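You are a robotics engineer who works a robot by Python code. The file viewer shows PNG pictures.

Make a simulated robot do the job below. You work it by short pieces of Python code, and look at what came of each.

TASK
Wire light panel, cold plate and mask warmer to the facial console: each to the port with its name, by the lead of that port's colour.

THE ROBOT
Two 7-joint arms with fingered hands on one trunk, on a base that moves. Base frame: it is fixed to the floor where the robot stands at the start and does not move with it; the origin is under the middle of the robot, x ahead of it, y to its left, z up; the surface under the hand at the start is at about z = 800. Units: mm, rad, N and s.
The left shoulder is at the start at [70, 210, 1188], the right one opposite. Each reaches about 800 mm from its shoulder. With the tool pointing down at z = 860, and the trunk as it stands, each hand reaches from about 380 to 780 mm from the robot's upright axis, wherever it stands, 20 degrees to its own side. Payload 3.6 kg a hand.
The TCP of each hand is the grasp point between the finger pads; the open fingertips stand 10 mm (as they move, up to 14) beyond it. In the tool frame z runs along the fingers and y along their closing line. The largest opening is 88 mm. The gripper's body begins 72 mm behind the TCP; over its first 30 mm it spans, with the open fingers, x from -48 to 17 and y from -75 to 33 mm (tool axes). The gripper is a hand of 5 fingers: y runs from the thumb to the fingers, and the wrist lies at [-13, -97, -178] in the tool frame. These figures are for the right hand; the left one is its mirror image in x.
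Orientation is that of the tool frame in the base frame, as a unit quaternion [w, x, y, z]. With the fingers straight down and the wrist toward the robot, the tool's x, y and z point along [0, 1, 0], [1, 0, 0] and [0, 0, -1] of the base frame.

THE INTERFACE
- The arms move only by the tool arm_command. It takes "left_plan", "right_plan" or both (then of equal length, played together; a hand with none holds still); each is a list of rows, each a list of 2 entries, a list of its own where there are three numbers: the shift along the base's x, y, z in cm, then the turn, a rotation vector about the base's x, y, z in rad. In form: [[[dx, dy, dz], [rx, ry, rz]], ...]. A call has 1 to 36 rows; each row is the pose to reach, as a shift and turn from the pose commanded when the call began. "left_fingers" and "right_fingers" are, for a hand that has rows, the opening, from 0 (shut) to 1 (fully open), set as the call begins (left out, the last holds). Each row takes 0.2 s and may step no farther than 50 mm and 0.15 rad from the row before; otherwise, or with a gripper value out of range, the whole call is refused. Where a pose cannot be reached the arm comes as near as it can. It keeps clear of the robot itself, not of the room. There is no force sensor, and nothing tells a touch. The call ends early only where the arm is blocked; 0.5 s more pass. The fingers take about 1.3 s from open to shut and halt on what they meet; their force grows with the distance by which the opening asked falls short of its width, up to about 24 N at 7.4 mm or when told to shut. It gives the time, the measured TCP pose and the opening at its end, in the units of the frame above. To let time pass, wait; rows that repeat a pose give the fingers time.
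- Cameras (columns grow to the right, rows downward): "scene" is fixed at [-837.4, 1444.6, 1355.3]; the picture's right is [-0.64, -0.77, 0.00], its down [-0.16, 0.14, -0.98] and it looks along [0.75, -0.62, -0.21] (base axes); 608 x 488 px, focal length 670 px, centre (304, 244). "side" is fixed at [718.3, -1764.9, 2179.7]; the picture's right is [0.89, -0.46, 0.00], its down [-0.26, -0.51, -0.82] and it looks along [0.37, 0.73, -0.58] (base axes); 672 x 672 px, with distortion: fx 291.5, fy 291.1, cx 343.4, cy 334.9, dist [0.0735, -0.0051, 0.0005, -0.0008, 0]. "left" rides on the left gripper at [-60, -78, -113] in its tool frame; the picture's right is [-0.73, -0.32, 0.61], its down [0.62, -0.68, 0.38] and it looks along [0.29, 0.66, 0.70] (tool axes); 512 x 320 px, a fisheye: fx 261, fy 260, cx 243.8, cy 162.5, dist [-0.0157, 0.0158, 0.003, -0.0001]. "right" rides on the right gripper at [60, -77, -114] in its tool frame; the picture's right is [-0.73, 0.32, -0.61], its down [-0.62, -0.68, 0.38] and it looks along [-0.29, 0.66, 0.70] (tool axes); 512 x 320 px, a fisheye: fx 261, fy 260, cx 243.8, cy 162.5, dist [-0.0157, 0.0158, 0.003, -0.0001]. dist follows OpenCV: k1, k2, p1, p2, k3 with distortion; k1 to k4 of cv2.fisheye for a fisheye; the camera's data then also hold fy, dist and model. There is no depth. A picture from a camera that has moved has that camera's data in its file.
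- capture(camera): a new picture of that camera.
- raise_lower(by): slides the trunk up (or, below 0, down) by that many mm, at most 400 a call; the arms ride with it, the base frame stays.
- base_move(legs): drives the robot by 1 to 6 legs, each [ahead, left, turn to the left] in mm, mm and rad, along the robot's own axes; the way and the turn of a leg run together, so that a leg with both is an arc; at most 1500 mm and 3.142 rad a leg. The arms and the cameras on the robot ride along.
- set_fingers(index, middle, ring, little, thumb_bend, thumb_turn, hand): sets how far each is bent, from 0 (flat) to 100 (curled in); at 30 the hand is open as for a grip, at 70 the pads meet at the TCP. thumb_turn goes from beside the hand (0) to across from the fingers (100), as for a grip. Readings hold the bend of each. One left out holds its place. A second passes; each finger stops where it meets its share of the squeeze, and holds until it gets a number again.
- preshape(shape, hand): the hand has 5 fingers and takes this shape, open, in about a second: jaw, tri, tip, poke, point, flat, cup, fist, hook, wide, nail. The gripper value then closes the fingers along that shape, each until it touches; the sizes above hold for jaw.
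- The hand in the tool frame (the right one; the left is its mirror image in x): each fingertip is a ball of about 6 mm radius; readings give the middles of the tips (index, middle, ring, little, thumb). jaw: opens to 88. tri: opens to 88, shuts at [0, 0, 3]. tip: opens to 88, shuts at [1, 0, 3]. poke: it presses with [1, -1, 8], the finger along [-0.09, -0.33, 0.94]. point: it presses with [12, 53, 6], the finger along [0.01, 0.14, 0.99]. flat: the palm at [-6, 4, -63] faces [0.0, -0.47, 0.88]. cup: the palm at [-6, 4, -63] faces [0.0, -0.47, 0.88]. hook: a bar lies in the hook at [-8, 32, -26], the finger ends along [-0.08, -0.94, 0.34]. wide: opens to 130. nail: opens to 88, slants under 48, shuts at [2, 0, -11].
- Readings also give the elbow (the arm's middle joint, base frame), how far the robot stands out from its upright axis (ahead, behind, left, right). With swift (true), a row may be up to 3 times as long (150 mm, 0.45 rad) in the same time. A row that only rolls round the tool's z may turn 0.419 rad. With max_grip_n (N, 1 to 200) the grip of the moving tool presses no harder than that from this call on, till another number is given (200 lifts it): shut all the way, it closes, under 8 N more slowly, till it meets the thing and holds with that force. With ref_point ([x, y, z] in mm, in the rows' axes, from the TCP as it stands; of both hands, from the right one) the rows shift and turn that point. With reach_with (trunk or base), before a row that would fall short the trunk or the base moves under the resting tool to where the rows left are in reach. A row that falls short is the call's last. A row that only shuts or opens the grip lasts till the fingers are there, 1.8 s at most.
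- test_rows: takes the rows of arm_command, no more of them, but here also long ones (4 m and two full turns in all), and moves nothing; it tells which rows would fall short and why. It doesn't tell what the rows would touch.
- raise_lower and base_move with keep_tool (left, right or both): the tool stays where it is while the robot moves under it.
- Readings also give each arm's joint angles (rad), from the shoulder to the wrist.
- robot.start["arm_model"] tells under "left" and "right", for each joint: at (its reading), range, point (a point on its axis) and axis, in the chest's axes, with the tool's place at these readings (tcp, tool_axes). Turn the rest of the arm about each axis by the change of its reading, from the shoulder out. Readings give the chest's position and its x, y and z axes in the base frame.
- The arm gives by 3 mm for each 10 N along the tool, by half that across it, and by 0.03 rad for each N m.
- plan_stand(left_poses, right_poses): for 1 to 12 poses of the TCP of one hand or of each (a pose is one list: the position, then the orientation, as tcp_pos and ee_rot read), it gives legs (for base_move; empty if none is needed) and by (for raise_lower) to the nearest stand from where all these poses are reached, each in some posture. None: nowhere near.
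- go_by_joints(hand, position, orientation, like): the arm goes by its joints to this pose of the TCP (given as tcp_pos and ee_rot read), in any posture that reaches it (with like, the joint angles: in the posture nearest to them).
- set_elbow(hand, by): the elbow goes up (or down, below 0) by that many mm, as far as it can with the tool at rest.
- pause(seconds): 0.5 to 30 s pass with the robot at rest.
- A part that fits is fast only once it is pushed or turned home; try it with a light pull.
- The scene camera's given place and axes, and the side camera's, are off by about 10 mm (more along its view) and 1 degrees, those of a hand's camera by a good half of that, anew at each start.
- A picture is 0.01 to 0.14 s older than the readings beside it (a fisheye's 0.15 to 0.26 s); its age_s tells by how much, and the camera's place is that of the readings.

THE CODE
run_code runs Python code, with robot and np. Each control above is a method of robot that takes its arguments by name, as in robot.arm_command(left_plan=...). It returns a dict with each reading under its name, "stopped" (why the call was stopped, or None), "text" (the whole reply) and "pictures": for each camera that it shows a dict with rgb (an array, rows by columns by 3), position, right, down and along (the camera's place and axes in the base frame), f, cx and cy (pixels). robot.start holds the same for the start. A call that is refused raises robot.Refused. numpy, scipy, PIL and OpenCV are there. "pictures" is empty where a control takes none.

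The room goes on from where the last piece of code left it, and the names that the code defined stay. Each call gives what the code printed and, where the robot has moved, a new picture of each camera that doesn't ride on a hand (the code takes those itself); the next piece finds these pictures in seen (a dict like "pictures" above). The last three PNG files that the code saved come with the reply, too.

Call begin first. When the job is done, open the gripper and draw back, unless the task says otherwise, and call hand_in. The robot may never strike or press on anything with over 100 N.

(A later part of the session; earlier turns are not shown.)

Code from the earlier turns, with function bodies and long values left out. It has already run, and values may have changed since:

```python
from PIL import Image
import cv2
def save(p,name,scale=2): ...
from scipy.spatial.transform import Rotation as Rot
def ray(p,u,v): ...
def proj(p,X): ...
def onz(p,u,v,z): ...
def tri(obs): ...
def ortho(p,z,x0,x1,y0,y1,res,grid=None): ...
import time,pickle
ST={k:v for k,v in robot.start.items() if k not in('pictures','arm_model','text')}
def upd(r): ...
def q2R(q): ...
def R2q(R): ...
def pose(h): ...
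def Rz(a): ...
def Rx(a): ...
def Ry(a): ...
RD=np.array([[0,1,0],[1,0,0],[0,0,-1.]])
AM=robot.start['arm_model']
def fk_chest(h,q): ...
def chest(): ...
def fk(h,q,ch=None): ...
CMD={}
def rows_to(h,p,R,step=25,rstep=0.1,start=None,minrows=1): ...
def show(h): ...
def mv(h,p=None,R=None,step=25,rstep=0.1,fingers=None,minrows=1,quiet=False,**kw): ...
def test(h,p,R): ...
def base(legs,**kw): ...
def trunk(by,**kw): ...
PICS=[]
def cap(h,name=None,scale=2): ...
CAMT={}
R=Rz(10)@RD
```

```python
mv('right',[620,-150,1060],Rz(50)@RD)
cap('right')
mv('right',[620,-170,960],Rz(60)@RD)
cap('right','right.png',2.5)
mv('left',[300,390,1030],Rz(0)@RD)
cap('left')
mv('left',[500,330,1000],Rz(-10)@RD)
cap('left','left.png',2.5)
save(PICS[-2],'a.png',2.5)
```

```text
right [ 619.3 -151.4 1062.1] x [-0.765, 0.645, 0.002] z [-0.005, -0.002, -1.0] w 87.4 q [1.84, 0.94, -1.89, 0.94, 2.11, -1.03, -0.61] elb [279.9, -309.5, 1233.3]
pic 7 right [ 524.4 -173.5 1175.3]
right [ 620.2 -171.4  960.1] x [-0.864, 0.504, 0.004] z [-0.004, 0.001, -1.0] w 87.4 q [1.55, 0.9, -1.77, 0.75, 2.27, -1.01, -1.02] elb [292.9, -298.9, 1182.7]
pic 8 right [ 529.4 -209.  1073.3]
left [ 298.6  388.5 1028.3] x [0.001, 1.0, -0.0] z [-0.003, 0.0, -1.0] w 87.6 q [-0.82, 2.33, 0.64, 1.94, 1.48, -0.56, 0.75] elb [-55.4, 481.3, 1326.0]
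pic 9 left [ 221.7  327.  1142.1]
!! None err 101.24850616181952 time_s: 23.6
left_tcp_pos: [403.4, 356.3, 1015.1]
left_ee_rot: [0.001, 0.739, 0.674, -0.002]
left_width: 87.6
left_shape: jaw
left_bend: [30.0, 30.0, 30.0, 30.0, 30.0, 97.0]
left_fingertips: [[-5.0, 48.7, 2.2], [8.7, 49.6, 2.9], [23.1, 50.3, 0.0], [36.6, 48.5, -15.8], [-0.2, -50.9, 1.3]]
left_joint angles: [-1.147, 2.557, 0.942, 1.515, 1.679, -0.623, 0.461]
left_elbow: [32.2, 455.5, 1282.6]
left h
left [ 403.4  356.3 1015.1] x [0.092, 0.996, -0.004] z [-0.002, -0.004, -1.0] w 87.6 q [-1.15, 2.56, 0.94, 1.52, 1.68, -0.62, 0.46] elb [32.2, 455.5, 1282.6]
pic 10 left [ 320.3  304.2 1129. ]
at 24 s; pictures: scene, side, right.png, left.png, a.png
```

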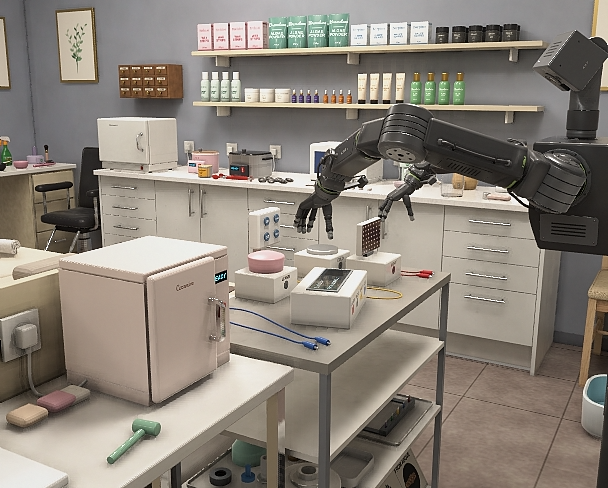

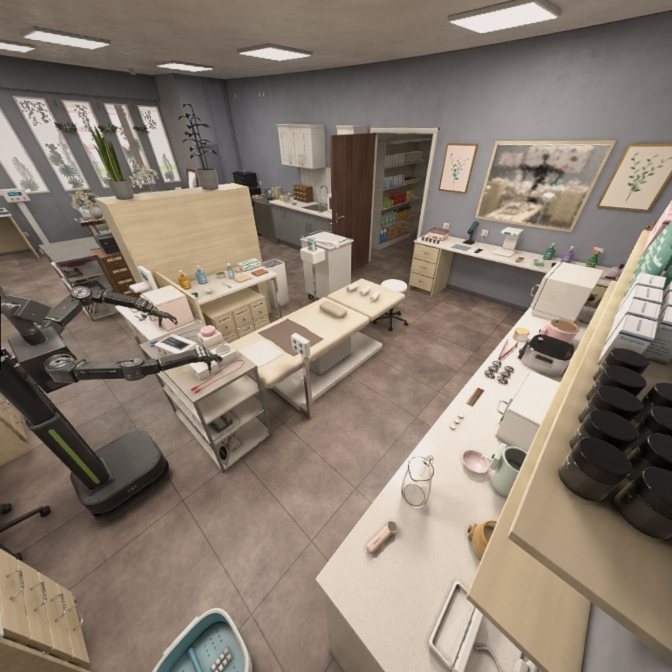

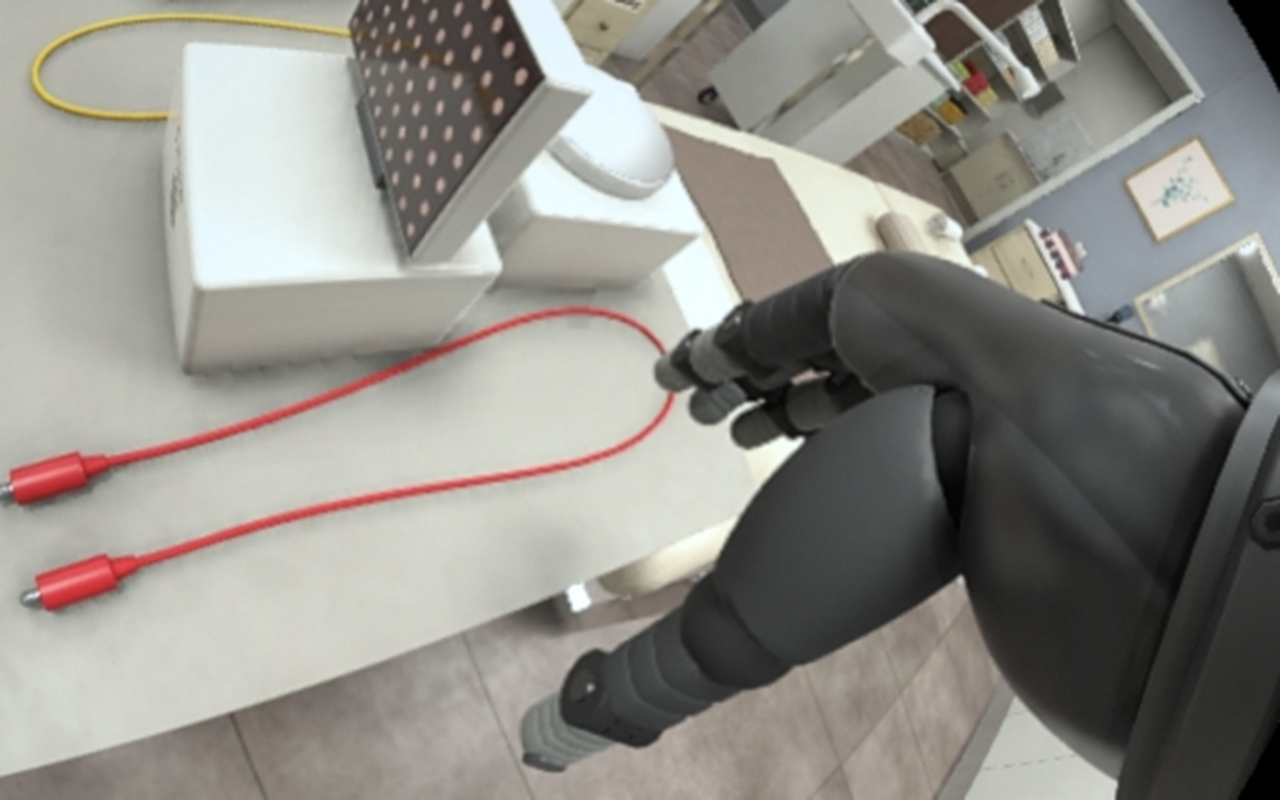

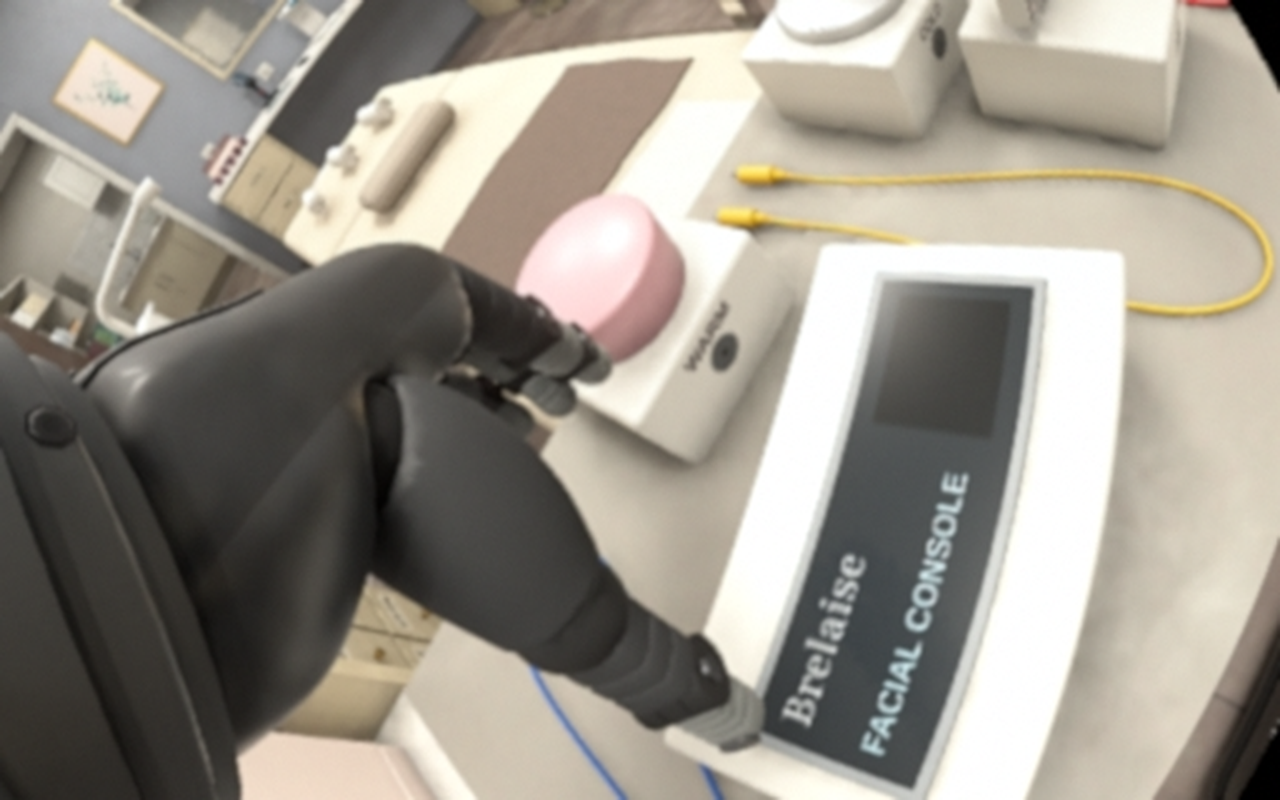

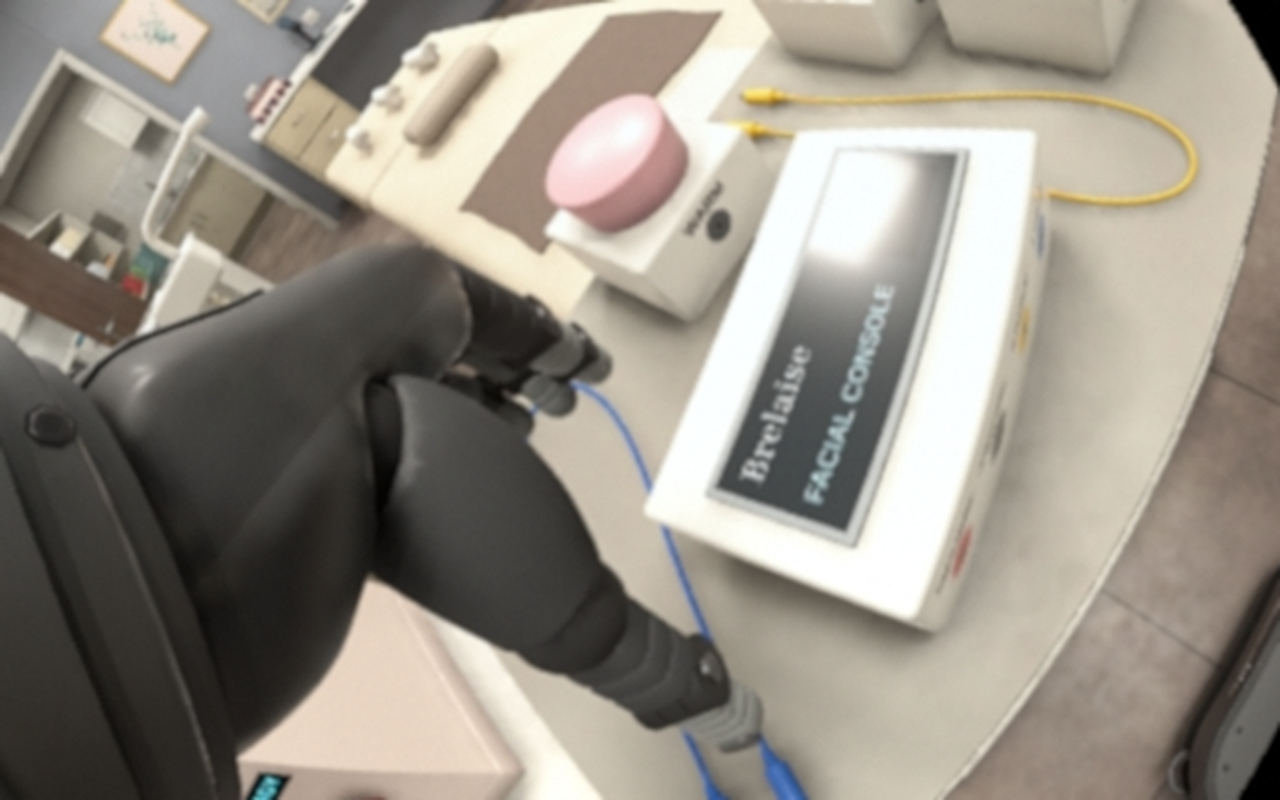

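```python
for p in PICS:
    t,R=p['tool'];C=np.stack([p['right'],p['down'],p['along']],1)
    print(p['id'],p['hand'],R.T@(p['position']-t),Rot.from_matrix(CAMT[p['hand']][1].T@R.T@C).as_rotvec()*1000,p['age_s'])
save(PICS[7],'a.png',2.5)
for i in range(3):
    r=upd(robot.pause(seconds=0.5));print(r['left_tcp_pos'],r['left_ee_rot'],r['right_tcp_pos'],r['right_ee_rot'],r['robot x, y, heading'],r['chest position'])
    p=robot.capture(camera='right')['pictures']['right'];print(p['position'],p['along']*1000)
```

```text
0 left [ -59.8  -78.3 -114.5] [-0.  0.  0.] 0.175
1 right [  60.1  -77.1 -113.8] [0. 0. 0.] 0.187
2 left [ -61.2  -76.7 -112.1] [ 1.9 -3.6 -3.6] 0.154
3 right [  59.6  -77.2 -115.2] [-2.5 -0.6  1.4] 0.2
4 right [  61.   -77.1 -113.3] [-0.9  2.   1.8] 0.202
5 left [ -62.7  -78.3 -113. ] [ 2.5 -3.8 -0.9] 0.169
6 right [  58.6  -77.4 -114.2] [-0.1 -2.8  1.4] 0.175
7 right [  58.6  -78.6 -112.7] [ 3.1 -1.   1.1] 0.181
8 right [  59.9  -78.4 -112.9] [-0.5 -0.8  2.2] 0.19
9 left [ -61.6  -77.1 -113.6] [ 1.1 -3.6 -2.1] 0.167
10 left [ -60.   -78.1 -113.5] [ 1.4 -4.6 -1.2] 0.177
[404.8, 355.8, 1015.1] [0.002, 0.739, 0.674, -0.001] [620.9, -171.8, 959.3] [-0.003, 0.261, 0.965, 0.001] [-130.4, 1.5, 0.385] [-127.4, 0.5, 1186.9]
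[ 529.4 -209.5 1072.8] [ 578.4  421.7 -698.2]
[404.8, 355.8, 1015.1] [0.002, 0.739, 0.674, -0.001] [621.0, -171.8, 959.3] [-0.003, 0.261, 0.965, 0.001] [-130.4, 1.5, 0.385] [-127.4, 0.5, 1186.9]
[ 529.5 -209.9 1072.1] [ 580.2  421.3 -697. ]
[404.8, 355.8, 1015.1] [0.002, 0.739, 0.674, -0.001] [621.0, -171.8, 959.3] [-0.003, 0.261, 0.965, 0.001] [-130.4, 1.5, 0.385] [-127.4, 0.5, 1186.9]
[ 529.5 -209.8 1072.1] [ 580.2  421.4 -697. ]
at 25 s; pictures: scene, side, a.png
```

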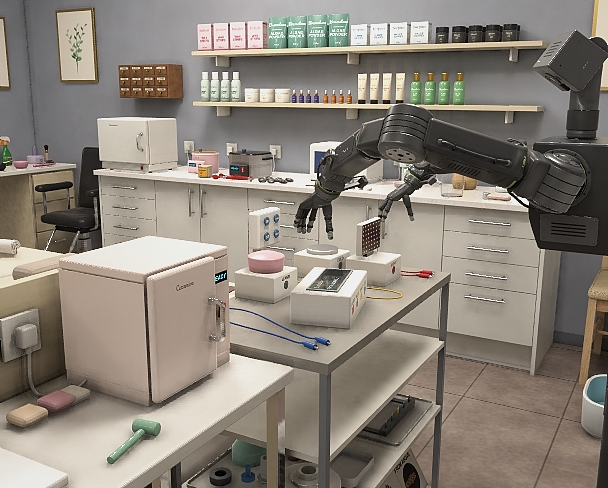

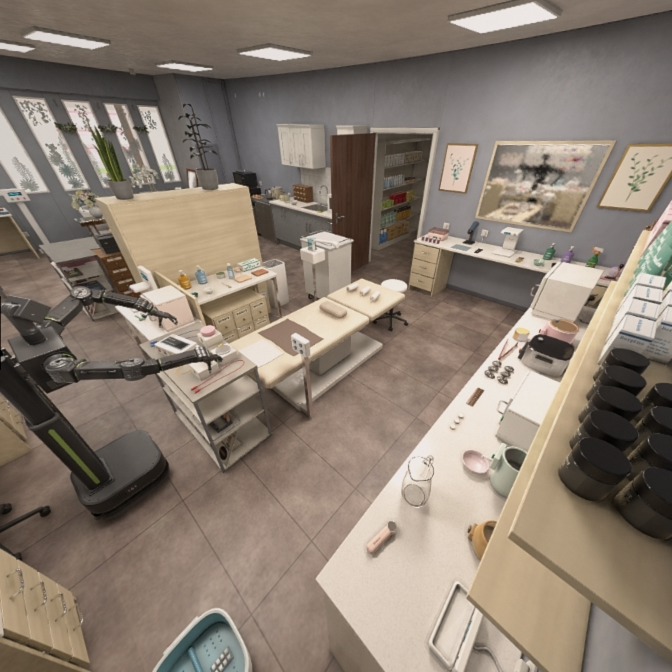

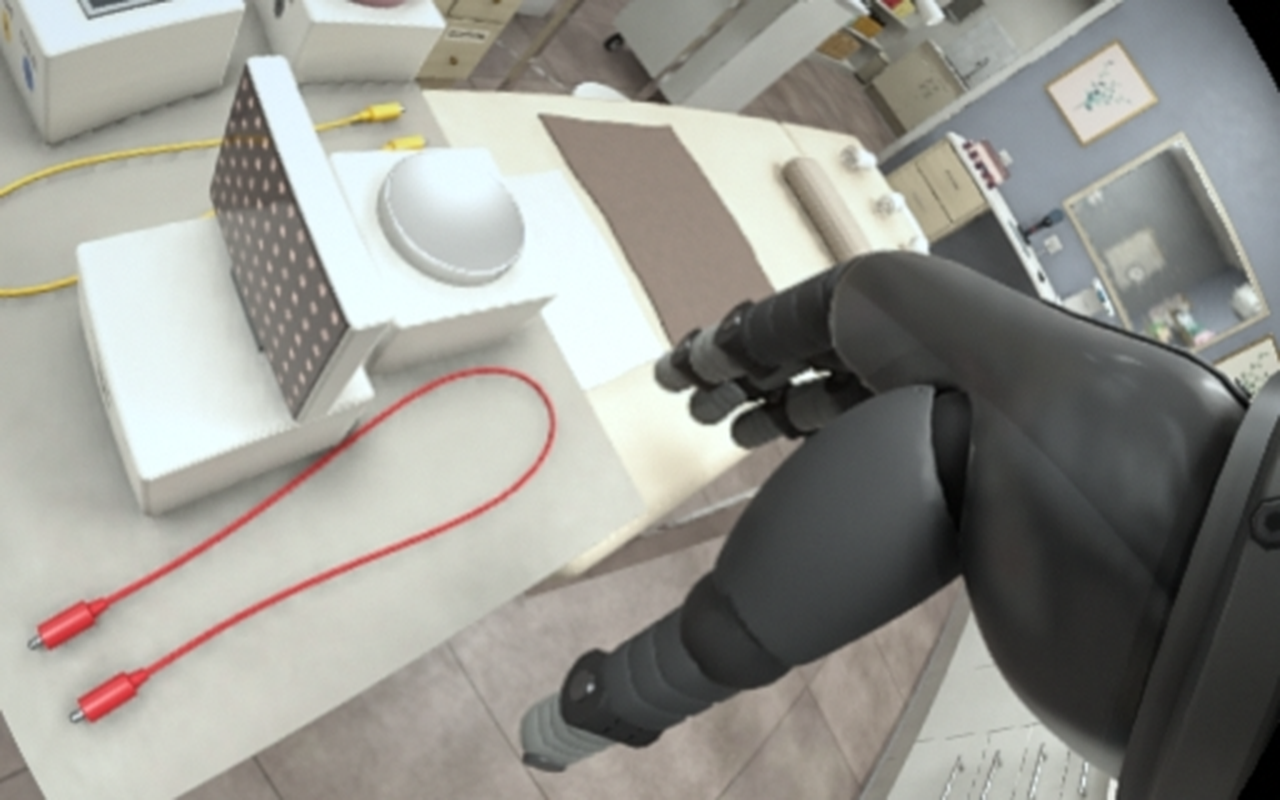

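```python
from scipy.optimize import least_squares
from scipy.sparse import lil_matrix
def rays(p,uv):
    uv=np.atleast_2d(uv);x=(uv[:,0]-p['cx'])/p['f'];y=(uv[:,1]-p['cy'])/p['fy'];k=p['dist']
    td=np.hypot(x,y);t=td.copy()
    for _ in range(20):t=td/(1+k[0]*t**2+k[1]*t**4+k[2]*t**6+k[3]*t**8)
    s=np.sin(t)/np.maximum(td,1e-9)
    return np.stack([x*s,y*s,np.cos(t)],1)@np.stack([p['right'],p['down'],p['along']],0)
HM={}
m=np.full((320,512),255,np.uint8)
cv2.fillPoly(m,[(np.array([(505,790),(505,700),(700,560),(640,380),(660,330),(860,235),(960,255),(1280,370),(1280,800)])/2.5).astype(np.int32)],0);cv2.fillPoly(m,[(np.array([(1200,0),(1280,0),(1280,140)])/2.5).astype(np.int32)],0);HM['right']=m
m=np.full((320,512),255,np.uint8)
cv2.fillPoly(m,[(np.array([(0,320),(80,350),(390,225),(630,340),(600,520),(785,690),(760,770),(380,600),(260,800),(0,800)])/2.5).astype(np.int32)],0);cv2.fillPoly(m,[(np.array([(1200,0),(1280,0),(1280,140)])/2.5).astype(np.int32)],0);HM['left']=m
sift=cv2.SIFT_create(contrastThreshold=0.012)
def feats(p):
    if 'kp' not in p:
        g=cv2.cvtColor(np.ascontiguousarray(p['rgb']),cv2.COLOR_RGB2GRAY)
        kp,de=sift.detectAndCompute(g,HM[p['hand']])
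        p['kp']=np.array([k.pt for k in kp])-0.25;de=np.sqrt(de/de.sum(1,keepdims=True));p['de']=de
    return p['kp'],p['de']
def match(a,b,th=0.03):
    ka,da=feats(a);kb,db=feats(b)
    ra=rays(a,ka);rb=rays(b,kb);t=b['position']-a['position'];t=t/np.linalg.norm(t)
    n=np.cross(t,ra);n/=np.linalg.norm(n,axis=1,keepdims=True)
    E=np.abs(n@rb.T);D=np.sqrt(np.maximum(2-2*da@db.T,0))
    out=[]
    for i in range(len(ka)):
        o=np.argsort(D[i])[:2];j=o[0]
        if D[i,j]<0.75*D[i,o[1]] and E[i,j]<th and np.argmin(D[:,j])==i and D[i,j]<0.45: out.append((i,j))
    return out
def tracks(ids,th=0.03):
    par={}
    def find(x):
        while par.setdefault(x,x)!=x:x=par[x]
        return x
    for ii,a in enumerate(ids):
        for b in ids[ii+1:]:
            if np.linalg.norm(PICS[a]['position']-PICS[b]['position'])<5: continue
            for i,j in match(PICS[a],PICS[b],th): par[find((a,i))]=find((b,j))
    G={}
    for x in list(par):G.setdefault(find(x),[]).append(x)
    T=[]
    for g in G.values():
        if len({a for a,_ in g})==len(g): T.append([(a,)+tuple(PICS[a]['kp'][i]) for a,i in g])
    return T
T=tracks(list(range(11)))
print(len(T),np.bincount([len(t) for t in T]))
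```

```text
730 [  0   0 547 117  36  22   6   2]
at 25 s; pictures: none, as the robot has not moved
```

```python
SC={0:2,1:2,2:2,3:2}
def U(i,u,v,s=None):
    s=s or SC.get(i,2.5);return (i,(u+.5)/s-.5,(v+.5)/s-.5)
MP={
'cRed':[U(4,339,83),U(5,842,338),U(2,866,221),U(9,962,552)],
'cGrey':[U(4,423,161),U(5,899,229),U(2,894,175)],
'cYel':[U(4,514,248),U(5,944,135),U(2,918,130),U(9,1025,328)],
'cBlue':[U(4,605,337),U(5,979,58),U(2,938,92),U(7,28,76)],
'wPort':[U(0,685,307),U(3,334,257),U(9,718,226),U(10,725,352),U(2,754,41)],
'coPort':[U(0,840,97),U(1,236,371),U(10,939,44),U(3,540,460)],
'lPort':[U(4,867,686),U(6,272,485)],
'consBLt':[U(0,652,570),U(2,699,159),U(3,90,176),U(5,535,278),U(9,645,514)],
'consBRt':[U(0,767,251),U(3,379,323),U(9,801,130),U(10,826,244),U(4,781,211),U(6,20,109)],
'consFRt':[U(0,954,281),U(9,1034,131),U(10,1122,252),U(3,328,516)],
'consFLt':[U(2,842,226),U(5,757,371),U(9,917,620)],
'consFLb':[U(2,842,275),U(5,821,442),U(9,932,632),U(4,275,95)],
'consFRb':[U(4,612,416),U(7,50,144)],
'warmFLb':[U(0,657,380),U(9,690,321),U(10,693,463),U(2,724,91)],
'warmFRb':[U(1,15,254),U(6,70,139)],
'warmBLt':[U(0,535,297),U(9,545,230),U(5,524,66)],
'warmFLt':[U(10,641,424),U(9,647,272),U(5,606,93),U(3,294,189)],
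'warmFRt':[U(0,712,229),U(3,407,286),U(10,750,232),U(6,76,70),U(1,0,208)],
'coldFLb':[U(0,820,165),U(9,893,69),U(10,917,139)],
'coldBLt':[U(0,701,89),U(10,744,60),U(7,490,149),U(1,218,196)],
'coldBRt':[U(7,555,294),U(8,701,234)],
'coldFLt':[U(10,893,66),U(7,331,153),U(1,155,340)],
'lightFLb':[U(0,988,192),U(9,1107,73),U(10,1163,145)],
'lightFLt':[U(7,78,245),U(8,186,44),U(6,168,424),U(1,145,584),U(10,1166,57)],
'lightFRt':[U(7,145,479),U(8,194,285),U(6,388,502),U(4,954,742)],
'lightFRb':[U(7,151,515),U(8,188,374),U(6,352,529),U(4,857,754)],
'lightBRt':[U(7,374,397),U(8,502,268)],
'panTR':[U(7,352,326),U(8,543,83),U(6,512,297),U(1,448,497)],
'panTL':[U(7,248,59),U(6,243,173),U(1,176,428)],
'red1':[U(6,394,679),U(7,28,646)],
'red2':[U(6,454,685),U(7,68,718),U(8,21,599)],
'cartBR':[U(1,476,308),U(6,572,243),U(7,648,511)],
}
def campose(p,he,d=np.zeros(6)):
    C=np.stack([p['right0'],p['down0'],p['along0']],1)
    return p['position0']+C@he[:3]+d[:3],Rot.from_rotvec(d[3:]).as_matrix()@C@Rot.from_rotvec(he[3:]).as_matrix()
def keep0(p):
    if 'position0' not in p:
        for k in('position','right','down','along'):p[k+'0']=np.array(p[k],float)
def setpose(p,o,C):
    p['position']=o;p['right'],p['down'],p['along']=C.T
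HE={'left':np.zeros(6),'right':np.zeros(6)}
def fish(p,Xc):
    k=p['dist'];r=np.hypot(Xc[:,0],Xc[:,1]);t=np.arctan2(r,Xc[:,2])
    td=t*(1+k[0]*t**2+k[1]*t**4+k[2]*t**6+k[3]*t**8)/np.maximum(r,1e-9)
    return np.stack([p['cx']+p['f']*Xc[:,0]*td,p['cy']+p['fy']*Xc[:,1]*td],1)
def BA(TR,sig,fixhe=False,iters=25,ps=0.8,rs=0.002):
    ids=sorted({o[0] for t in TR for o in t});ix={a:i for i,a in enumerate(ids)}
    for a in ids:keep0(PICS[a])
    X=np.array([tri([(PICS[a],u,v) for a,u,v in t])[0] for t in TR])
    oi=np.array([ix[o[0]] for t in TR for o in t]);oj=np.array([j for j,t in enumerate(TR) for o in t]);uv=np.array([o[1:] for t in TR for o in t]);w=1/np.array(sig)[oj]
    hi=np.array([0 if PICS[a]['hand']=='left' else 1 for a in ids])
    nC=12+6*len(ids);c=np.concatenate([HE['left'],HE['right'],np.zeros(6*len(ids))])
    pr=np.concatenate([np.tile([4,4,4,.008,.008,.008],2)*(1e-4 if fixhe else 1),np.tile([ps]*3+[rs]*3,len(ids))]);c0=c.copy() if fixhe else np.zeros(nC)
    def res(c,X):
        P=[campose(PICS[a],c[6*hi[i]:6*hi[i]+6],c[12+6*i:18+6*i]) for i,a in enumerate(ids)]
        O=np.array([q[0] for q in P]);C=np.array([q[1] for q in P])
        Xc=np.einsum('nij,ni->nj',C[oi],X[oj]-O[oi])
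        return (fish(PICS[ids[0]],Xc)-uv)*w[:,None]
    n=len(oi)
    for it in range(iters):
        r=res(c,X);e=np.linalg.norm(r,axis=1);s=max(1.5,12*0.7**it);W=1/(1+(e/s)**2)
        JC=np.zeros((n,2,nC));JX=np.zeros((n,2,3))
        for k in range(6):
            h=1e-3 if k<3 else 1e-6
            d=np.zeros(nC);d[k]=h;d[6+k]=h;JC[np.arange(n),:,6*hi[oi]+k]=(res(c+d,X)-r)/h
            d=np.zeros(nC);d[12+k::6]=h;JC[np.arange(n),:,12+6*oi+k]=(res(c+d,X)-r)/h
        for k in range(3):
            d=np.zeros(3);d[k]=1e-3;JX[:,:,k]=(res(c,X+d)-r)/1e-3
        sw=np.sqrt(W);JC*=sw[:,None,None];JX*=sw[:,None,None];r=r*sw[:,None]
        J2=JC.reshape(-1,nC);A=J2.T@J2+np.diag(1/pr**2);g=J2.T@r.ravel()+(c-c0)/pr**2
        V=np.zeros((len(X),3,3));np.add.at(V,oj,np.einsum('nai,naj->nij',JX,JX));V+=np.eye(3)*1e-6
        gx=np.zeros((len(X),3));np.add.at(gx,oj,np.einsum('nai,na->ni',JX,r))
        B=np.zeros((len(X),nC,3));np.add.at(B,oj,np.einsum('nai,naj->nij',JC,JX))
        Vi=np.linalg.inv(V);BV=B@Vi
        Sx=A-np.einsum('nik,njk->ij',BV,B,optimize=True);dc=-np.linalg.solve(Sx,g-np.einsum('nik,nk->i',BV,gx))
        dX=-np.einsum('nij,nj->ni',Vi,gx+np.einsum('nij,i->nj',B,dc))
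        c=c+dc;X=X+dX
    e=np.linalg.norm(res(c,X),axis=1)/w
    for i,a in enumerate(ids):setpose(PICS[a],*campose(PICS[a],c[6*hi[i]:6*hi[i]+6],c[12+6*i:18+6*i]))
    sd=np.sqrt(np.diag(np.linalg.inv(Sx)))
    if not fixhe:HE['left']=c[:6].copy();HE['right']=c[6:12].copy()
    k=np.array([1,1,1,1e3,1e3,1e3])
    print('med err',np.median(e).round(2),'L',c[:6]*k,sd[:6]*k,'R',c[6:12]*k,sd[6:12]*k)
    return X,[e[oj==j] for j in range(len(TR))],{a:c[12+6*i:18+6*i]*k for i,a in enumerate(ids)}
def good(T):
    out=[]
    for t in T:
        X,e=tri([(PICS[a],u,v) for a,u,v in t])
        ds=[np.linalg.norm(X-PICS[a]['position']) for a,_,_ in t]
        if min(ds)>130 and max(ds)<6000 and all(np.linalg.norm(proj(PICS[a],X)-(u,v))<8 for a,u,v in t):out.append(t)
    return out
T=good(T);print(len(T))
X,E,D=BA(list(MP.values())+T,[0.7]*len(MP)+[0.4]*len(T))
W={}
for k,x,e in zip(MP,X,E):W[k]=x;print(k,x,e)
for a,d in D.items():print(a,d)
```

```text
644
med err 0.15 L [-8.2  6.4 -2.8 -5.7 -2.1 -3.5] [2.1 1.6 2.2 2.3 2.3 1.9] R [-3.8  4.6  0.8  4.4  1.6  2.8] [1.9 1.5 2.2 2.1 2.2 1.8]
cRed [291.5 338.5 840. ] [2.6 0.1 0.4 0.3]
cGrey [327.  291.2 837.9] [2.8 0.  1. ]
cYel [360.8 243.4 838.7] [3.2 0.3 0.4 0.3]
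cBlue [395.5 195.7 837.9] [3.2 0.3 0.9 0.5]
wPort [569.4 333.  839.4] [0.4 0.1 0.3 0.5 0.6]
coPort [637.2  64.4 835.5] [0.1 0.4 0.2 0.5]
lPort [493.7 -25.5 841.8] [0.5 0.5]
consBLt [388.9 455.1 884.5] [0.7 0.3 0.8 0.6 0.3]
consBRt [535.6 254.  884.7] [1.1 2.2 0.6 0.4 1.7 2. ]
consFRt [416.4 168.7 884.4] [0.8 0.4 0.1 1.2]
consFLt [269.  368.1 882. ] [0.5 0.3 0.2]
consFLb [276.1 373.  797.3] [1.2 0.1 1.8 1.1]
consFRb [420.1 166.6 804.1] [0. 0.]
warmFLb [546.6 394.6 808.2] [0.9 0.1 0.2 0.5]
warmFRb [594.7 273.2 803.4] [0.2 0.2]
warmBLt [655.  435.8 880.9] [0.3 0.5 0.6]
warmFLt [546.2 390.7 870.2] [0.4 0.9 3.9 2. ]
warmFRt [592.  272.7 872.7] [0.2 0.5 0.3 2.4 1.1]
coldFLb [607.5 135.3 813.6] [0.8 1.5 0.1]
coldBLt [736.1 167.3 870.4] [0.4 0.5 2.9 6.8]
coldBRt [771.   40.9 876.6] [0.7 0.5]
coldFLt [612.7 126.5 872.2] [0.3 2.  9.9]
lightFLb [469.8  40.5 808.4] [1.9 0.3 0.1]
lightFLt [471.6  35.3 873.3] [0.2 0.4 0.5 1.1 0.8]
lightFRt [517.  -83.7 871.1] [1.1 1.7 0.2 1.3]
lightFRb [519.1 -83.4 801.7] [0.7 0.2 1.4 0.3]
lightBRt [634.  -43.  879.6] [0.2 0.1]
panTR [589.3 -62.7 980.4] [0.2 0.3 0.1 0.8]
panTL [538.9  65.  983. ] [0.8 0.6 0.5]
red1 [ 448.  -152.2  808.1] [0.1 0.1]
red2 [ 465.9 -188.8  806.9] [0.3 0.7 0.4]
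cartBR [881.5 -94.  799.4] [0.3 0.3 0.8]
0 [-0.1  0.4  0.3  0.1 -3.6  2.6]
1 [0.4 0.7 0.4 1.5 0.1 2.8]
2 [ 0.6 -0.4  0.6 -0.6  0.6 -6.8]
3 [  1.9  -2.2  -0.6  -3.3   1.8 -14.5]
4 [-2.1  0.3 -0.3  2.6 -0.5  7. ]
5 [-0.1  0.8 -0.4 -0.3  0.   2.5]
6 [-0.3  0.5 -0.   0.8 -1.8  2.5]
7 [ 0.1  0.8 -0.2 -0.6 -2.3 -1.1]
8 [ 0.1 -0.6  0.6 -1.1  1.4  3.4]
9 [-0.7  0.  -0.6  2.   0.1  0.7]
10 [ 0.2 -0.3  0.3 -1.1  2.9  1.5]
at 25 s; pictures: none, as the robot has not moved
```

```python
LIM=np.array(AM['left']['range'])
def _rot(a,t):
    K=np.array([[0,-a[2],a[1]],[a[2],0,-a[0]],[-a[1],a[0],0]]);return np.eye(3)+np.sin(t)*K+(1-np.cos(t))*K@K
AMn={h:dict(ax=np.array(AM[h]['axis'])/np.linalg.norm(AM[h]['axis'],axis=1,keepdims=True),pt=np.array(AM[h]['point']),at=np.array(AM[h]['at']),tcp=np.array(AM[h]['tcp']),R=np.array(AM[h]['tool_axes']).T) for h in AM}
def fk_chest(h,q):
    m=AMn[h];R=np.eye(3);t=np.zeros(3);pts=np.zeros((7,3));axs=np.zeros((7,3))
    for i in range(7):
        a=m['ax'][i];p=m['pt'][i];pts[i]=R@p+t;axs[i]=R@a
        Ri=_rot(a,q[i]-m['at'][i]);t=R@(p-Ri@p)+t;R=R@Ri
    return R@m['tcp']+t,R@m['R'],pts,axs
def margin(q): return np.minimum(q-LIM[:,0],LIM[:,1]-q)
def ik(h,p,R,q0,ch=None,iters=60,null=0.15):
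    c,C=ch if ch is not None else chest()
    pc=C.T@(np.array(p)-c);Rc=C.T@R;q=np.array(q0,float)
    for it in range(iters):
        x,Rx_,pts,axs=fk_chest(h,q)
        e=np.concatenate([(pc-x)/300,Rot.from_matrix(Rc@Rx_.T).as_rotvec()])
        J=np.concatenate([np.cross(axs,x-pts).T/300,axs.T])
        Jp=J.T@np.linalg.inv(J@J.T+1e-4*np.eye(6));dq=Jp@e
        if it<iters-8:
            g=np.exp(-(q-LIM[:,0])/0.3)-np.exp(-(LIM[:,1]-q)/0.3)
            dq+=(np.eye(7)-Jp@J)@g*null*3
        s=np.abs(dq).max()
        if s>0.3:dq*=0.3/s
        q=np.clip(q+dq,LIM[:,0],LIM[:,1])
    return q,np.linalg.norm(e[:3])*300+np.linalg.norm(e[3:])*300
SEEDS=[[0.8,0.5,-0.5,1.3,0,-0.5,0],[1.5,0.8,-1.5,1.5,1.2,-1,0],[0.3,0.8,0,1.5,1,-1,1],[0.8,0.5,-0.5,1.3,-1,-1,1],[0.8,0.5,-0.5,1.3,1.5,1,-1.5],[0.8,0.5,-0.5,1.3,-1.5,1,1.5],[0.8,0.5,-0.5,1.3,2,-1,-1.5]]
def iks(h,p,R,ch=None):
    out=[]
    for s in SEEDS:
        q,e=ik(h,p,R,s,ch)
        if e<1 and not any(np.abs(q-o).max()<0.3 for o in out):out.append(q)
    return sorted(out,key=lambda q:-margin(q).min())
def stand(x,y,hd,z=1188): return np.array([x,y,z],float),Rz(hd)
def pq(h,q,ch=None): print('  ',np.round(q,2).tolist(),'m %.2f'%margin(q).min(),'elb',fk(h,q,ch)[2][3])
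for h,p,R in[('left',[400,356,1015],Rz(0)@RD),('right',[620,-170,960],Rz(60)@RD)]:
    print(h)
    for q in iks(h,p,R):pq(h,q)
def Rplug(h,hd,tilt=0):
    # tool frame for a plug pointing to heading hd; hand leaning back by tilt
    d=np.array([np.cos(np.radians(hd)),np.sin(np.radians(hd)),0]);up=np.array([0,0,1.]);a=np.radians(tilt)
    f=d*np.cos(a)+up*np.sin(a);z=d*np.sin(a)-up*np.cos(a)
    x=f if h=='right' else -f
    return np.stack([x,np.cross(z,x),z],1)
for h in('right','left'):
  for n,p,hd in[('cRed',[275,327,839],36),('cBlue',[380,184,839],36),('light',[475,-33,839],21.5),('warm',[550,325,839],21.5),('redpick',[470,-145,808],203),('bluepick',[275,475,808],200)]:
    print(h,n)
    for q in iks(h,p,Rplug(h,hd,15))[:2]:pq(h,q)
```

```text
left
   [1.73, 0.68, -1.79, 1.54, 1.35, -0.89, 0.6] m 0.52 elb [  30.8  471.8 1222.5]
right
   [1.53, 0.89, -1.69, 0.75, -0.94, 1.04, 2.14] m 0.38 elb [ 294.3 -297.3 1172.5]
   [1.43, 0.89, -1.47, 0.75, 2.04, -1.09, -0.97] m 0.33 elb [ 293.  -298.1 1159.4]
right cRed
right cBlue
   [1.63, -0.13, -2.31, 1.3, 1.37, -1.4, 2.93] m 0.01 elb [ 271.9   -4.  1185.5]
right light
   [1.64, 0.5, -2.28, 1.58, 1.13, -1.41, 2.92] m 0.00 elb [ 321.1 -185.8 1187.4]
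right warm
right redpick
right bluepick
left cRed
   [1.76, 0.11, -2.46, 1.57, -1.55, 1.38, 0.15] m 0.04 elb [ 135.9  347.5 1221.3]
left cBlue
left light
left warm
left redpick
left bluepick
at 25 s; pictures: none, as the robot has not moved
```

```python
def rotv(a,t):
    K=np.array([[0,-a[2],a[1]],[a[2],0,-a[0]],[-a[1],a[0],0]]);t=np.asarray(t)[...,None,None]
    return np.eye(3)+np.sin(t)*K+(1-np.cos(t))*(K@K)
def ang(a,u,v):
    u=u-(u@a)[...,None]*a;v=v-(v@a)[...,None]*a
    return np.arctan2(np.cross(u,v)@a,(u*v).sum(-1))
def dec3(R,a1,a2,a3,sgn):
    v=R@a3;c=v@a1
    A=a1@a3-(a1@a2)*(a2@a3);B=a1@np.cross(a2,a3);C=c-(a1@a2)*(a2@a3)
    t2=np.arctan2(B,A)+sgn*np.arccos(np.clip(C/np.hypot(A,B),-1,1))
    R2=rotv(a2,t2);t1=ang(a1,R2@a3,v)
    R3=np.swapaxes(rotv(a1,t1)@R2,-1,-2)@R
    t3=ang(a3,np.broadcast_to(a2,v.shape),R3@a2)
    return np.stack([t1,t2,t3],-1)
PSI=np.radians(np.arange(0,360,6))
def aik(h,p,R,ch=None):
    c,C=ch if ch is not None else chest();m=AMn[h];ax=m['ax'];S=m['pt'][1];Wr=m['pt'][5];Eb=m['pt'][3]
    pc=C.T@(np.array(p,float)-c);Rt=C.T@R@m['R'].T
    w=pc+Rt@(Wr-m['tcp'])-S
    if 'tab' not in m:
        q4=np.linspace(0.42,LIM[3,1],200);ws=rotv(ax[3],q4-m['at'][3])@(Wr-Eb)+Eb-S;m['tab']=(np.linalg.norm(ws,axis=1)[::-1],q4[::-1])
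    d=np.linalg.norm(w)
    if not m['tab'][0][0]<d<m['tab'][0][-1]:return np.zeros((0,7)),np.zeros(0),np.zeros((0,3))
    q4=np.interp(d,*m['tab']);R4=rotv(ax[3],q4-m['at'][3]);w0=R4@(Wr-Eb)+Eb-S
    a=np.cross(w0,w);Ra=rotv(a/np.linalg.norm(a),np.arctan2(np.linalg.norm(a),w0@w))
    Rs=rotv(w/d,PSI)@Ra;Rw=np.swapaxes(Rs@R4,-1,-2)@Rt;el=(Rs@(Eb-S)+S)@C.T+c
    Q=[];EL=[]
    for s1 in(1,-1):
        A=dec3(Rs,*ax[:3],s1)
        for s2 in(1,-1):
            B=dec3(Rw,*ax[4:],s2)
            Q.append(np.concatenate([A+m['at'][:3],np.full((len(PSI),1),q4),B+m['at'][4:]],1));EL.append(el)
    Q=np.concatenate(Q);EL=np.concatenate(EL);mid=LIM.mean(1);Q=(Q-mid+np.pi)%(2*np.pi)-np.pi+mid
    M=np.minimum(Q-LIM[:,0],LIM[:,1]-Q).min(1);o=np.argsort(-M);o=o[M[o]>0]
    return Q[o],M[o],EL[o]
Q,M,EL=aik('left',[400,356,1015],RD);print(Q[0].round(2).tolist(),M[0],fk('left',Q[0])[:2])
def best(h,p,R,ch=None,br=None):
    Q,M,EL=aik(h,p,R,ch)
    if br is not None:
        k=Q[:,5]*br>0;Q=Q[k];M=M[k]
    return (M[0],Q[0]) if len(M) else (-1,None)
# map in robot-relative terms: plug heading relative to robot heading
for h in['right']:
  for tilt in(0,20):
    print('tilt',tilt)
    for hd in range(-30,240,30):
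        res=[]
        for x in range(300,750,50):
            for y in range(-500,400,100):
                for z in(1100,1200,1300,1400):
                    m_,q=best(h,[x,y,825],Rplug(h,hd,tilt),stand(0,0,0,z))
                    if m_>0:res.append((round(m_,2),x,y,z,q.round(1).tolist()))
        res.sort(reverse=True);print(hd,len(res),res[:1])
```

```text
[1.83, 0.66, -1.93, 1.54, 1.42, -0.81, 0.62] 0.5987292478597603 (array([ 400.,  356., 1015.]), array([[-0.,  1.,  0.],
       [ 1.,  0.,  0.],
       [-0., -0., -1.]]))
tilt 0
-30 101 [(np.float64(0.44), 400, -500, 1400, [0.9, 0.0, 2.1, 0.7, -2.4, -0.7, 1.8])]
0 136 [(np.float64(0.53), 450, -500, 1400, [0.9, 0.7, -2.0, 0.8, 1.0, -0.9, 2.3])]
30 162 [(np.float64(0.72), 450, -500, 1400, [0.8, 0.9, -1.8, 1.0, 0.5, -0.7, 2.1])]
60 197 [(np.float64(0.99), 400, -500, 1400, [0.4, 1.1, -1.3, 1.2, 0.0, -0.4, 1.8])]
90 211 [(np.float64(1.19), 450, -500, 1300, [0.6, 1.3, -1.4, 1.3, 1.3, -0.2, 0.2])]
120 213 [(np.float64(1.21), 350, -400, 1400, [0.3, 1.1, -1.3, 1.3, -0.1, 0.1, 1.1])]
150 199 [(np.float64(1.09), 400, -200, 1400, [0.6, 0.8, -1.5, 1.4, 1.6, -0.3, -0.9])]
180 166 [(np.float64(0.95), 300, -100, 1400, [0.6, 0.7, -1.6, 1.6, 1.4, -0.4, -0.9])]
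210 127 [(np.float64(0.74), 300, -100, 1400, [0.8, 0.6, -1.8, 1.4, -1.4, 0.7, 1.5])]
tilt 20
-30 104 [(np.float64(0.46), 450, -500, 1400, [0.4, 0.1, 0.7, 0.8, 2.1, 0.9, -1.1])]
0 155 [(np.float64(0.68), 500, -500, 1400, [0.3, 0.3, 0.2, 0.7, -0.5, -0.7, 1.8])]
30 192 [(np.float64(0.95), 450, -500, 1400, [0.2, 0.8, -0.7, 1.0, 0.0, -0.5, 2.0])]
60 218 [(np.float64(1.19), 450, -500, 1300, [0.3, 1.3, -1.1, 1.3, 0.7, -0.1, 1.4])]
90 220 [(np.float64(1.2), 350, -400, 1400, [0.1, 1.1, -1.0, 1.2, 0.1, 0.2, 1.4])]
120 198 [(np.float64(1.11), 300, -300, 1400, [0.2, 1.1, -1.3, 1.4, -0.3, 0.3, 1.5])]
150 162 [(np.float64(1.02), 300, -100, 1400, [0.5, 0.7, -1.5, 1.5, 1.6, -0.4, -0.7])]
180 114 [(np.float64(0.76), 300, 0, 1300, [0.9, 0.5, -1.8, 1.6, 1.7, -0.6, -0.6])]
210 78 [(np.float64(0.52), 300, 0, 1300, [1.1, 0.3, -2.1, 1.4, 2.1, -0.9, -1.2])]
at 25 s; pictures: none, as the robot has not moved
```

```python
HC=21.5;eu=np.array([np.cos(np.radians(HC)),np.sin(np.radians(HC)),0]);ev=np.array([-eu[1],eu[0],0]);ez=np.array([0,0,1.])
def uv(p):p=np.array(p,float);return np.array([p@eu,p@ev,p[2]])
def xy(u,v,z=0):return u*eu+v*ev+z*ez
for k in W:print(k,uv(W[k]),end='; ')
print('\nrobot',uv([-130,1.5,0]))
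tasks=dict(cRed=([270,323,839],36),cYel=([339,228,839],36),cBlue=([374,180,839],36),light=([469,-35,839],21.5),warm=([545,323,839],21.5),cold=([612,54,839],21.5),redpick=([478,-160,808],203),bluepick=([275,485,808],200),yelpick=([688,232,808],21))
STS=[(u,v,dh,z) for u in(-100,-30,40) for v in range(-500,650,100) for dh in(-40,-20,0,20,40) for z in(1250,1390) if not(u>10 and dh!=0)]
TAB={}
t0=time.time()
for n,(p,hd) in tasks.items():
  for h in('right','left'):
    R=Rplug(h,hd,12)
    ms=np.array([best(h,p,R,(xy(u,v,z),Rz(HC+dh)))[0] for u,v,dh,z in STS]);TAB[n,h]=ms
    o=np.argsort(-ms)[:2];k=[i for i in np.argsort(-ms) if STS[i][2]==0][:2]
    print(n,h,[(STS[i],round(float(ms[i]),2)) for i in list(o)+k])
print(time.time()-t0)
```

```text
cRed [395.2 208.1 840. ]; cGrey [411.  151.1 837.9]; cYel [424.9  94.2 838.7]; cBlue [439.7  37.1 837.9]; wPort [651.8 101.2 839.4]; coPort [ 616.4 -173.6  835.5]; lPort [ 450.  -204.7  841.8]; consBLt [528.6 280.9 884.5]; consBRt [591.5  40.  884.7]; consFRt [449.3   4.4 884.4]; consFLt [385.2 243.9 882. ]; consFLb [393.6 245.9 797.3]; consFRb [451.9   1.  804.1]; warmFLb [653.2 166.8 808.2]; warmFRb [653.5  36.2 803.4]; warmBLt [769.1 165.4 880.9]; warmFLt [651.4 163.3 870.2]; warmFRt [650.7  36.8 872.7]; coldFLb [614.8 -96.8 813.6]; coldBLt [ 746.2 -114.1  870.4]; coldBRt [ 732.3 -244.5  876.6]; coldFLt [ 616.4 -106.8  872.2]; lightFLb [ 451.9 -134.5  808.4]; lightFLt [ 451.7 -140.   873.3]; lightFRt [ 450.4 -267.3  871.1]; lightFRb [ 452.4 -267.8  801.7]; lightBRt [ 574.1 -272.3  879.6]; panTR [ 525.3 -274.3  980.4]; panTL [ 525.2 -137.   983. ]; red1 [ 361.1 -305.8  808.1]; red2 [ 364.3 -346.4  806.9]; cartBR [ 785.7 -410.6  799.4]; 
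robot [-120.4   49.     0. ]
cRed right [((-100, 600, 40, 1390), 0.51), ((-100, 600, -20, 1390), 0.5), ((40, 600, 0, 1390), 0.45), ((-100, 600, 0, 1390), 0.44)]
cRed left [((-100, -400, -40, 1250), 0.88), ((-30, -500, -20, 1250), 0.8), ((-30, -500, 0, 1250), 0.7), ((40, -500, 0, 1250), 0.67)]
cYel right [((-100, 600, 40, 1390), 0.72), ((-30, 600, 40, 1250), 0.72), ((-100, 600, 0, 1390), 0.71), ((-30, 600, 0, 1390), 0.6)]
cYel left [((-100, -500, -40, 1250), 0.88), ((-100, -400, -40, 1390), 0.79), ((-30, -500, 0, 1390), 0.61), ((40, -500, 0, 1390), 0.53)]
cBlue right [((-30, 600, 40, 1250), 0.8), ((-30, 600, 40, 1390), 0.8), ((-30, 600, 0, 1390), 0.78), ((40, 600, 0, 1390), 0.71)]
cBlue left [((-100, -500, -40, 1250), 0.83), ((-100, -500, -40, 1390), 0.73), ((-30, -500, 0, 1390), 0.49), ((40, -500, 0, 1390), 0.43)]
light right [((-30, 500, 20, 1250), 0.88), ((-30, 400, 20, 1390), 0.79), ((-30, 500, 0, 1250), 0.78), ((40, 500, 0, 1250), 0.72)]
light left [((-100, -500, -40, 1390), 0.43), ((-100, -500, -40, 1250), 0.36), ((-100, -500, 0, 1390), 0.3), ((-30, -500, 0, 1390), 0.23)]
warm right [((-30, 600, 20, 1250), 0.74), ((-30, 600, 40, 1250), 0.72), ((40, 600, 0, 1250), 0.41), ((-30, 500, 0, 1250), 0.39)]
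warm left [((-30, -400, -20, 1250), 0.72), ((-30, -400, -40, 1250), 0.7), ((40, -400, 0, 1250), 0.43), ((40, -300, 0, 1250), 0.27)]
cold right [((-30, 400, 40, 1250), 0.74), ((-30, 300, 40, 1250), 0.72), ((40, 400, 0, 1250), 0.51), ((40, 200, 0, 1390), 0.44)]
cold left [((-100, -500, -40, 1250), 0.66), ((-30, -500, -40, 1390), 0.6), ((40, -500, 0, 1390), 0.38), ((40, -400, 0, 1390), 0.28)]
redpick right [((-30, -300, 40, 1390), 1.06), ((-30, -400, 40, 1390), 1.0), ((40, -200, 0, 1390), 0.77), ((40, -300, 0, 1390), 0.77)]
redpick left [((-30, -300, -40, 1390), 1.09), ((-30, -200, -40, 1390), 1.07), ((40, -400, 0, 1390), 0.81), ((40, -300, 0, 1250), 0.77)]
bluepick right [((-30, 300, 40, 1390), 1.01), ((-30, 400, 40, 1390), 0.96), ((40, 400, 0, 1390), 0.74), ((40, 300, 0, 1250), 0.74)]
bluepick left [((-30, 400, -40, 1390), 0.98), ((-30, 500, -40, 1390), 0.94), ((40, 400, 0, 1250), 0.73), ((40, 300, 0, 1390), 0.71)]
yelpick right [((-30, 200, 40, 1250), 0.6), ((-30, 100, 40, 1250), 0.5), ((40, -100, 0, 1250), -1.0), ((40, -100, 0, 1390), -1.0)]
yelpick left [((-30, -300, -40, 1250), 0.57), ((-30, -200, -40, 1250), 0.54), ((40, -100, 0, 1250), -1.0), ((40, -100, 0, 1390), -1.0)]
8.171539306640625
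at 25 s; pictures: none, as the robot has not moved
```

```python
trunk(150)
def goj(h,p,R,like=None,br=None):
    if like is None: like=best(h,p,R,br=br)[1]
    pq(h,like)
    r=upd(robot.go_by_joints(hand=h,position=[float(x) for x in p],orientation=R2q(R),like=[float(x) for x in like]))
    CMD[h]=(np.array(p,float),R)
    if r['stopped']:print('!!',r['stopped']);CMD.pop(h)
    show(h);return r
def settle(t=0.5): return upd(robot.pause(seconds=t))
goj('left',xy(400,300,1120),Rz(HC-20)@RD,br=-1)
mv('right',xy(420,-300,1100),Rz(HC+20)@RD)
```

```text
trunk None [-126.4, 1.3, 1336.2]
   [1.73, 1.17, -1.89, 1.98, 1.2, -0.82, 0.62] m 0.53 elb [-108.2  526.  1351.4]
left [ 263.   425.7 1119.8] x [-0.025, 1.0, 0.001] z [-0.001, 0.001, -1.0] w 87.6 q [1.57, 1.18, -1.72, 1.99, 1.15, -0.87, 0.6] elb [-113.0, 525.4, 1338.9]
right [ 497.4 -125.  1099.7] x [-0.666, 0.746, -0.004] z [-0.001, -0.006, -1.0] w 87.4 q [1.79, 1.27, -2.05, 1.77, 1.45, -0.66, 0.2] elb [225.4, -394.1, 1354.3]
at 34 s; pictures: scene, side
```

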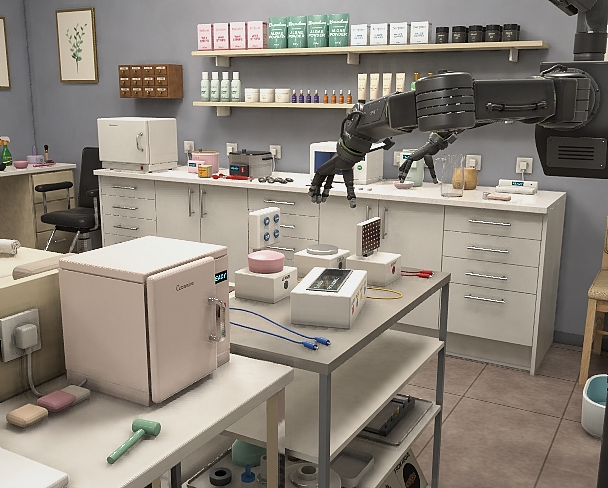

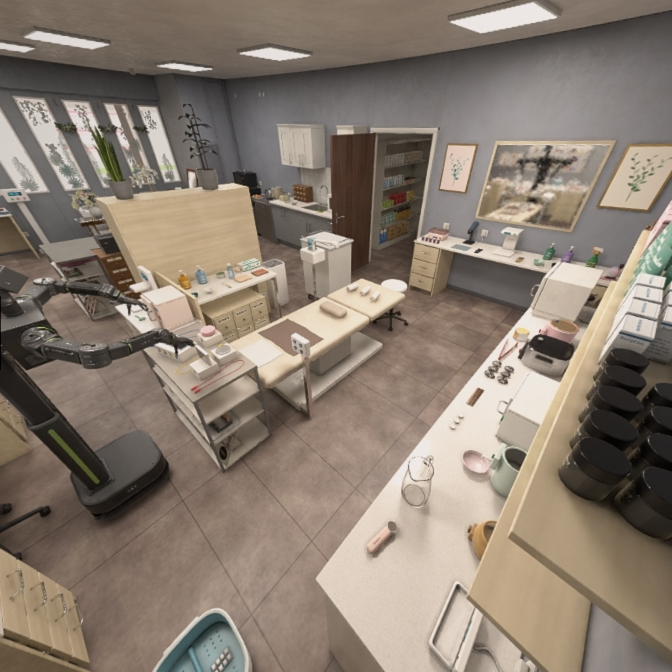

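```python
def safe_mv(h,p,R,**kw):
    t=test(h,p,R)
    if not t.startswith('every row'):
        print('NOT OK',t[:500]);return False
    mv(h,p,R,**kw);return True
n0=len(PICS)
def Rt(hd,pitch=0,roll=0): return Rz(hd)@Ry(-pitch)@Rx(roll)@RD
for (u,v,z,hd,pi,ro) in[(330,280,1020,0,0,0),(300,250,930,-10,10,0),(330,330,930,-45,0,0),(340,200,960,20,0,15),(420,330,1000,-25,-10,-15),(320,150,950,45,10,0),(400,400,980,20,0,0),(380,380,1100,0,0,0)]:
    if safe_mv('left',xy(u,v,z),Rt(HC+hd,pi,ro),quiet=True): settle();cap('left')
mv('right',xy(350,-150,1080),Rt(HC+10))
for (u,v,z,hd,pi,ro) in[(340,-50,1020,10,0,0),(320,-20,930,20,10,0),(350,-80,930,55,0,0),(330,60,960,-10,0,-15),(400,-40,1000,35,-10,15),(320,-250,950,-25,10,0),(340,-330,940,10,0,0),(380,-300,1100,20,0,0)]:
    if safe_mv('right',xy(u,v,z),Rt(HC+hd,pi,ro),quiet=True): settle();cap('right')
def sheet(ids,name,cols=2,s=1.5):
    ims=[cv2.resize(np.ascontiguousarray(PICS[i]['rgb']),None,fx=s,fy=s,interpolation=cv2.INTER_CUBIC) for i in ids]
    for im,i in zip(ims,ids):cv2.putText(im,str(i),(5,20),0,0.7,(255,0,0),2)
    while len(ims)%cols:ims.append(np.zeros_like(ims[0]))
    Image.fromarray(np.vstack([np.hstack(ims[i:i+cols]) for i in range(0,len(ims),cols)])).save(name)
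sheet([i for i in range(n0,len(PICS)) if PICS[i]['hand']=='left'],'a.png',2,1.25)
sheet([i for i in range(n0,len(PICS)) if PICS[i]['hand']=='right'],'b.png',2,1.25)
```

```text
pic 11 left [ 153.6  297.3 1134.3]
pic 12 left [ 104.5  264.4 1027.8]
pic 13 left [  89.5  405.9 1044.8]
pic 14 left [ 240.7  192.  1052.6]
pic 15 left [ 213.2  435.3 1135.2]
pic 16 left [ 257.2  142.3 1047.8]
pic 17 left [ 206.6  424.9 1093.3]
pic 18 left [ 160.4  407.6 1214.1]
right [ 380.4  -12.  1079.7] x [-0.525, 0.851, -0.003] z [-0.003, -0.005, -1.0] w 87.4 q [1.74, 1.08, -2.04, 2.24, 0.79, -0.99, 1.26] elb [262.4, -350.4, 1347.7]
pic 19 right [ 236.2   88.7 1133.8]
pic 20 right [ 191.7   83.  1028.4]
pic 21 right [ 279.7   -8.  1043.2]
pic 22 right [ 190.2  247.  1055.6]
pic 23 right [ 332.1   79.7 1137.2]
pic 24 right [ 296.2  -50.2 1050.1]
pic 25 right [ 338.4 -173.6 1053.4]
pic 26 right [ 364.1 -145.4 1216.2]
at 82 s; pictures: scene, side, a.png, b.png
```

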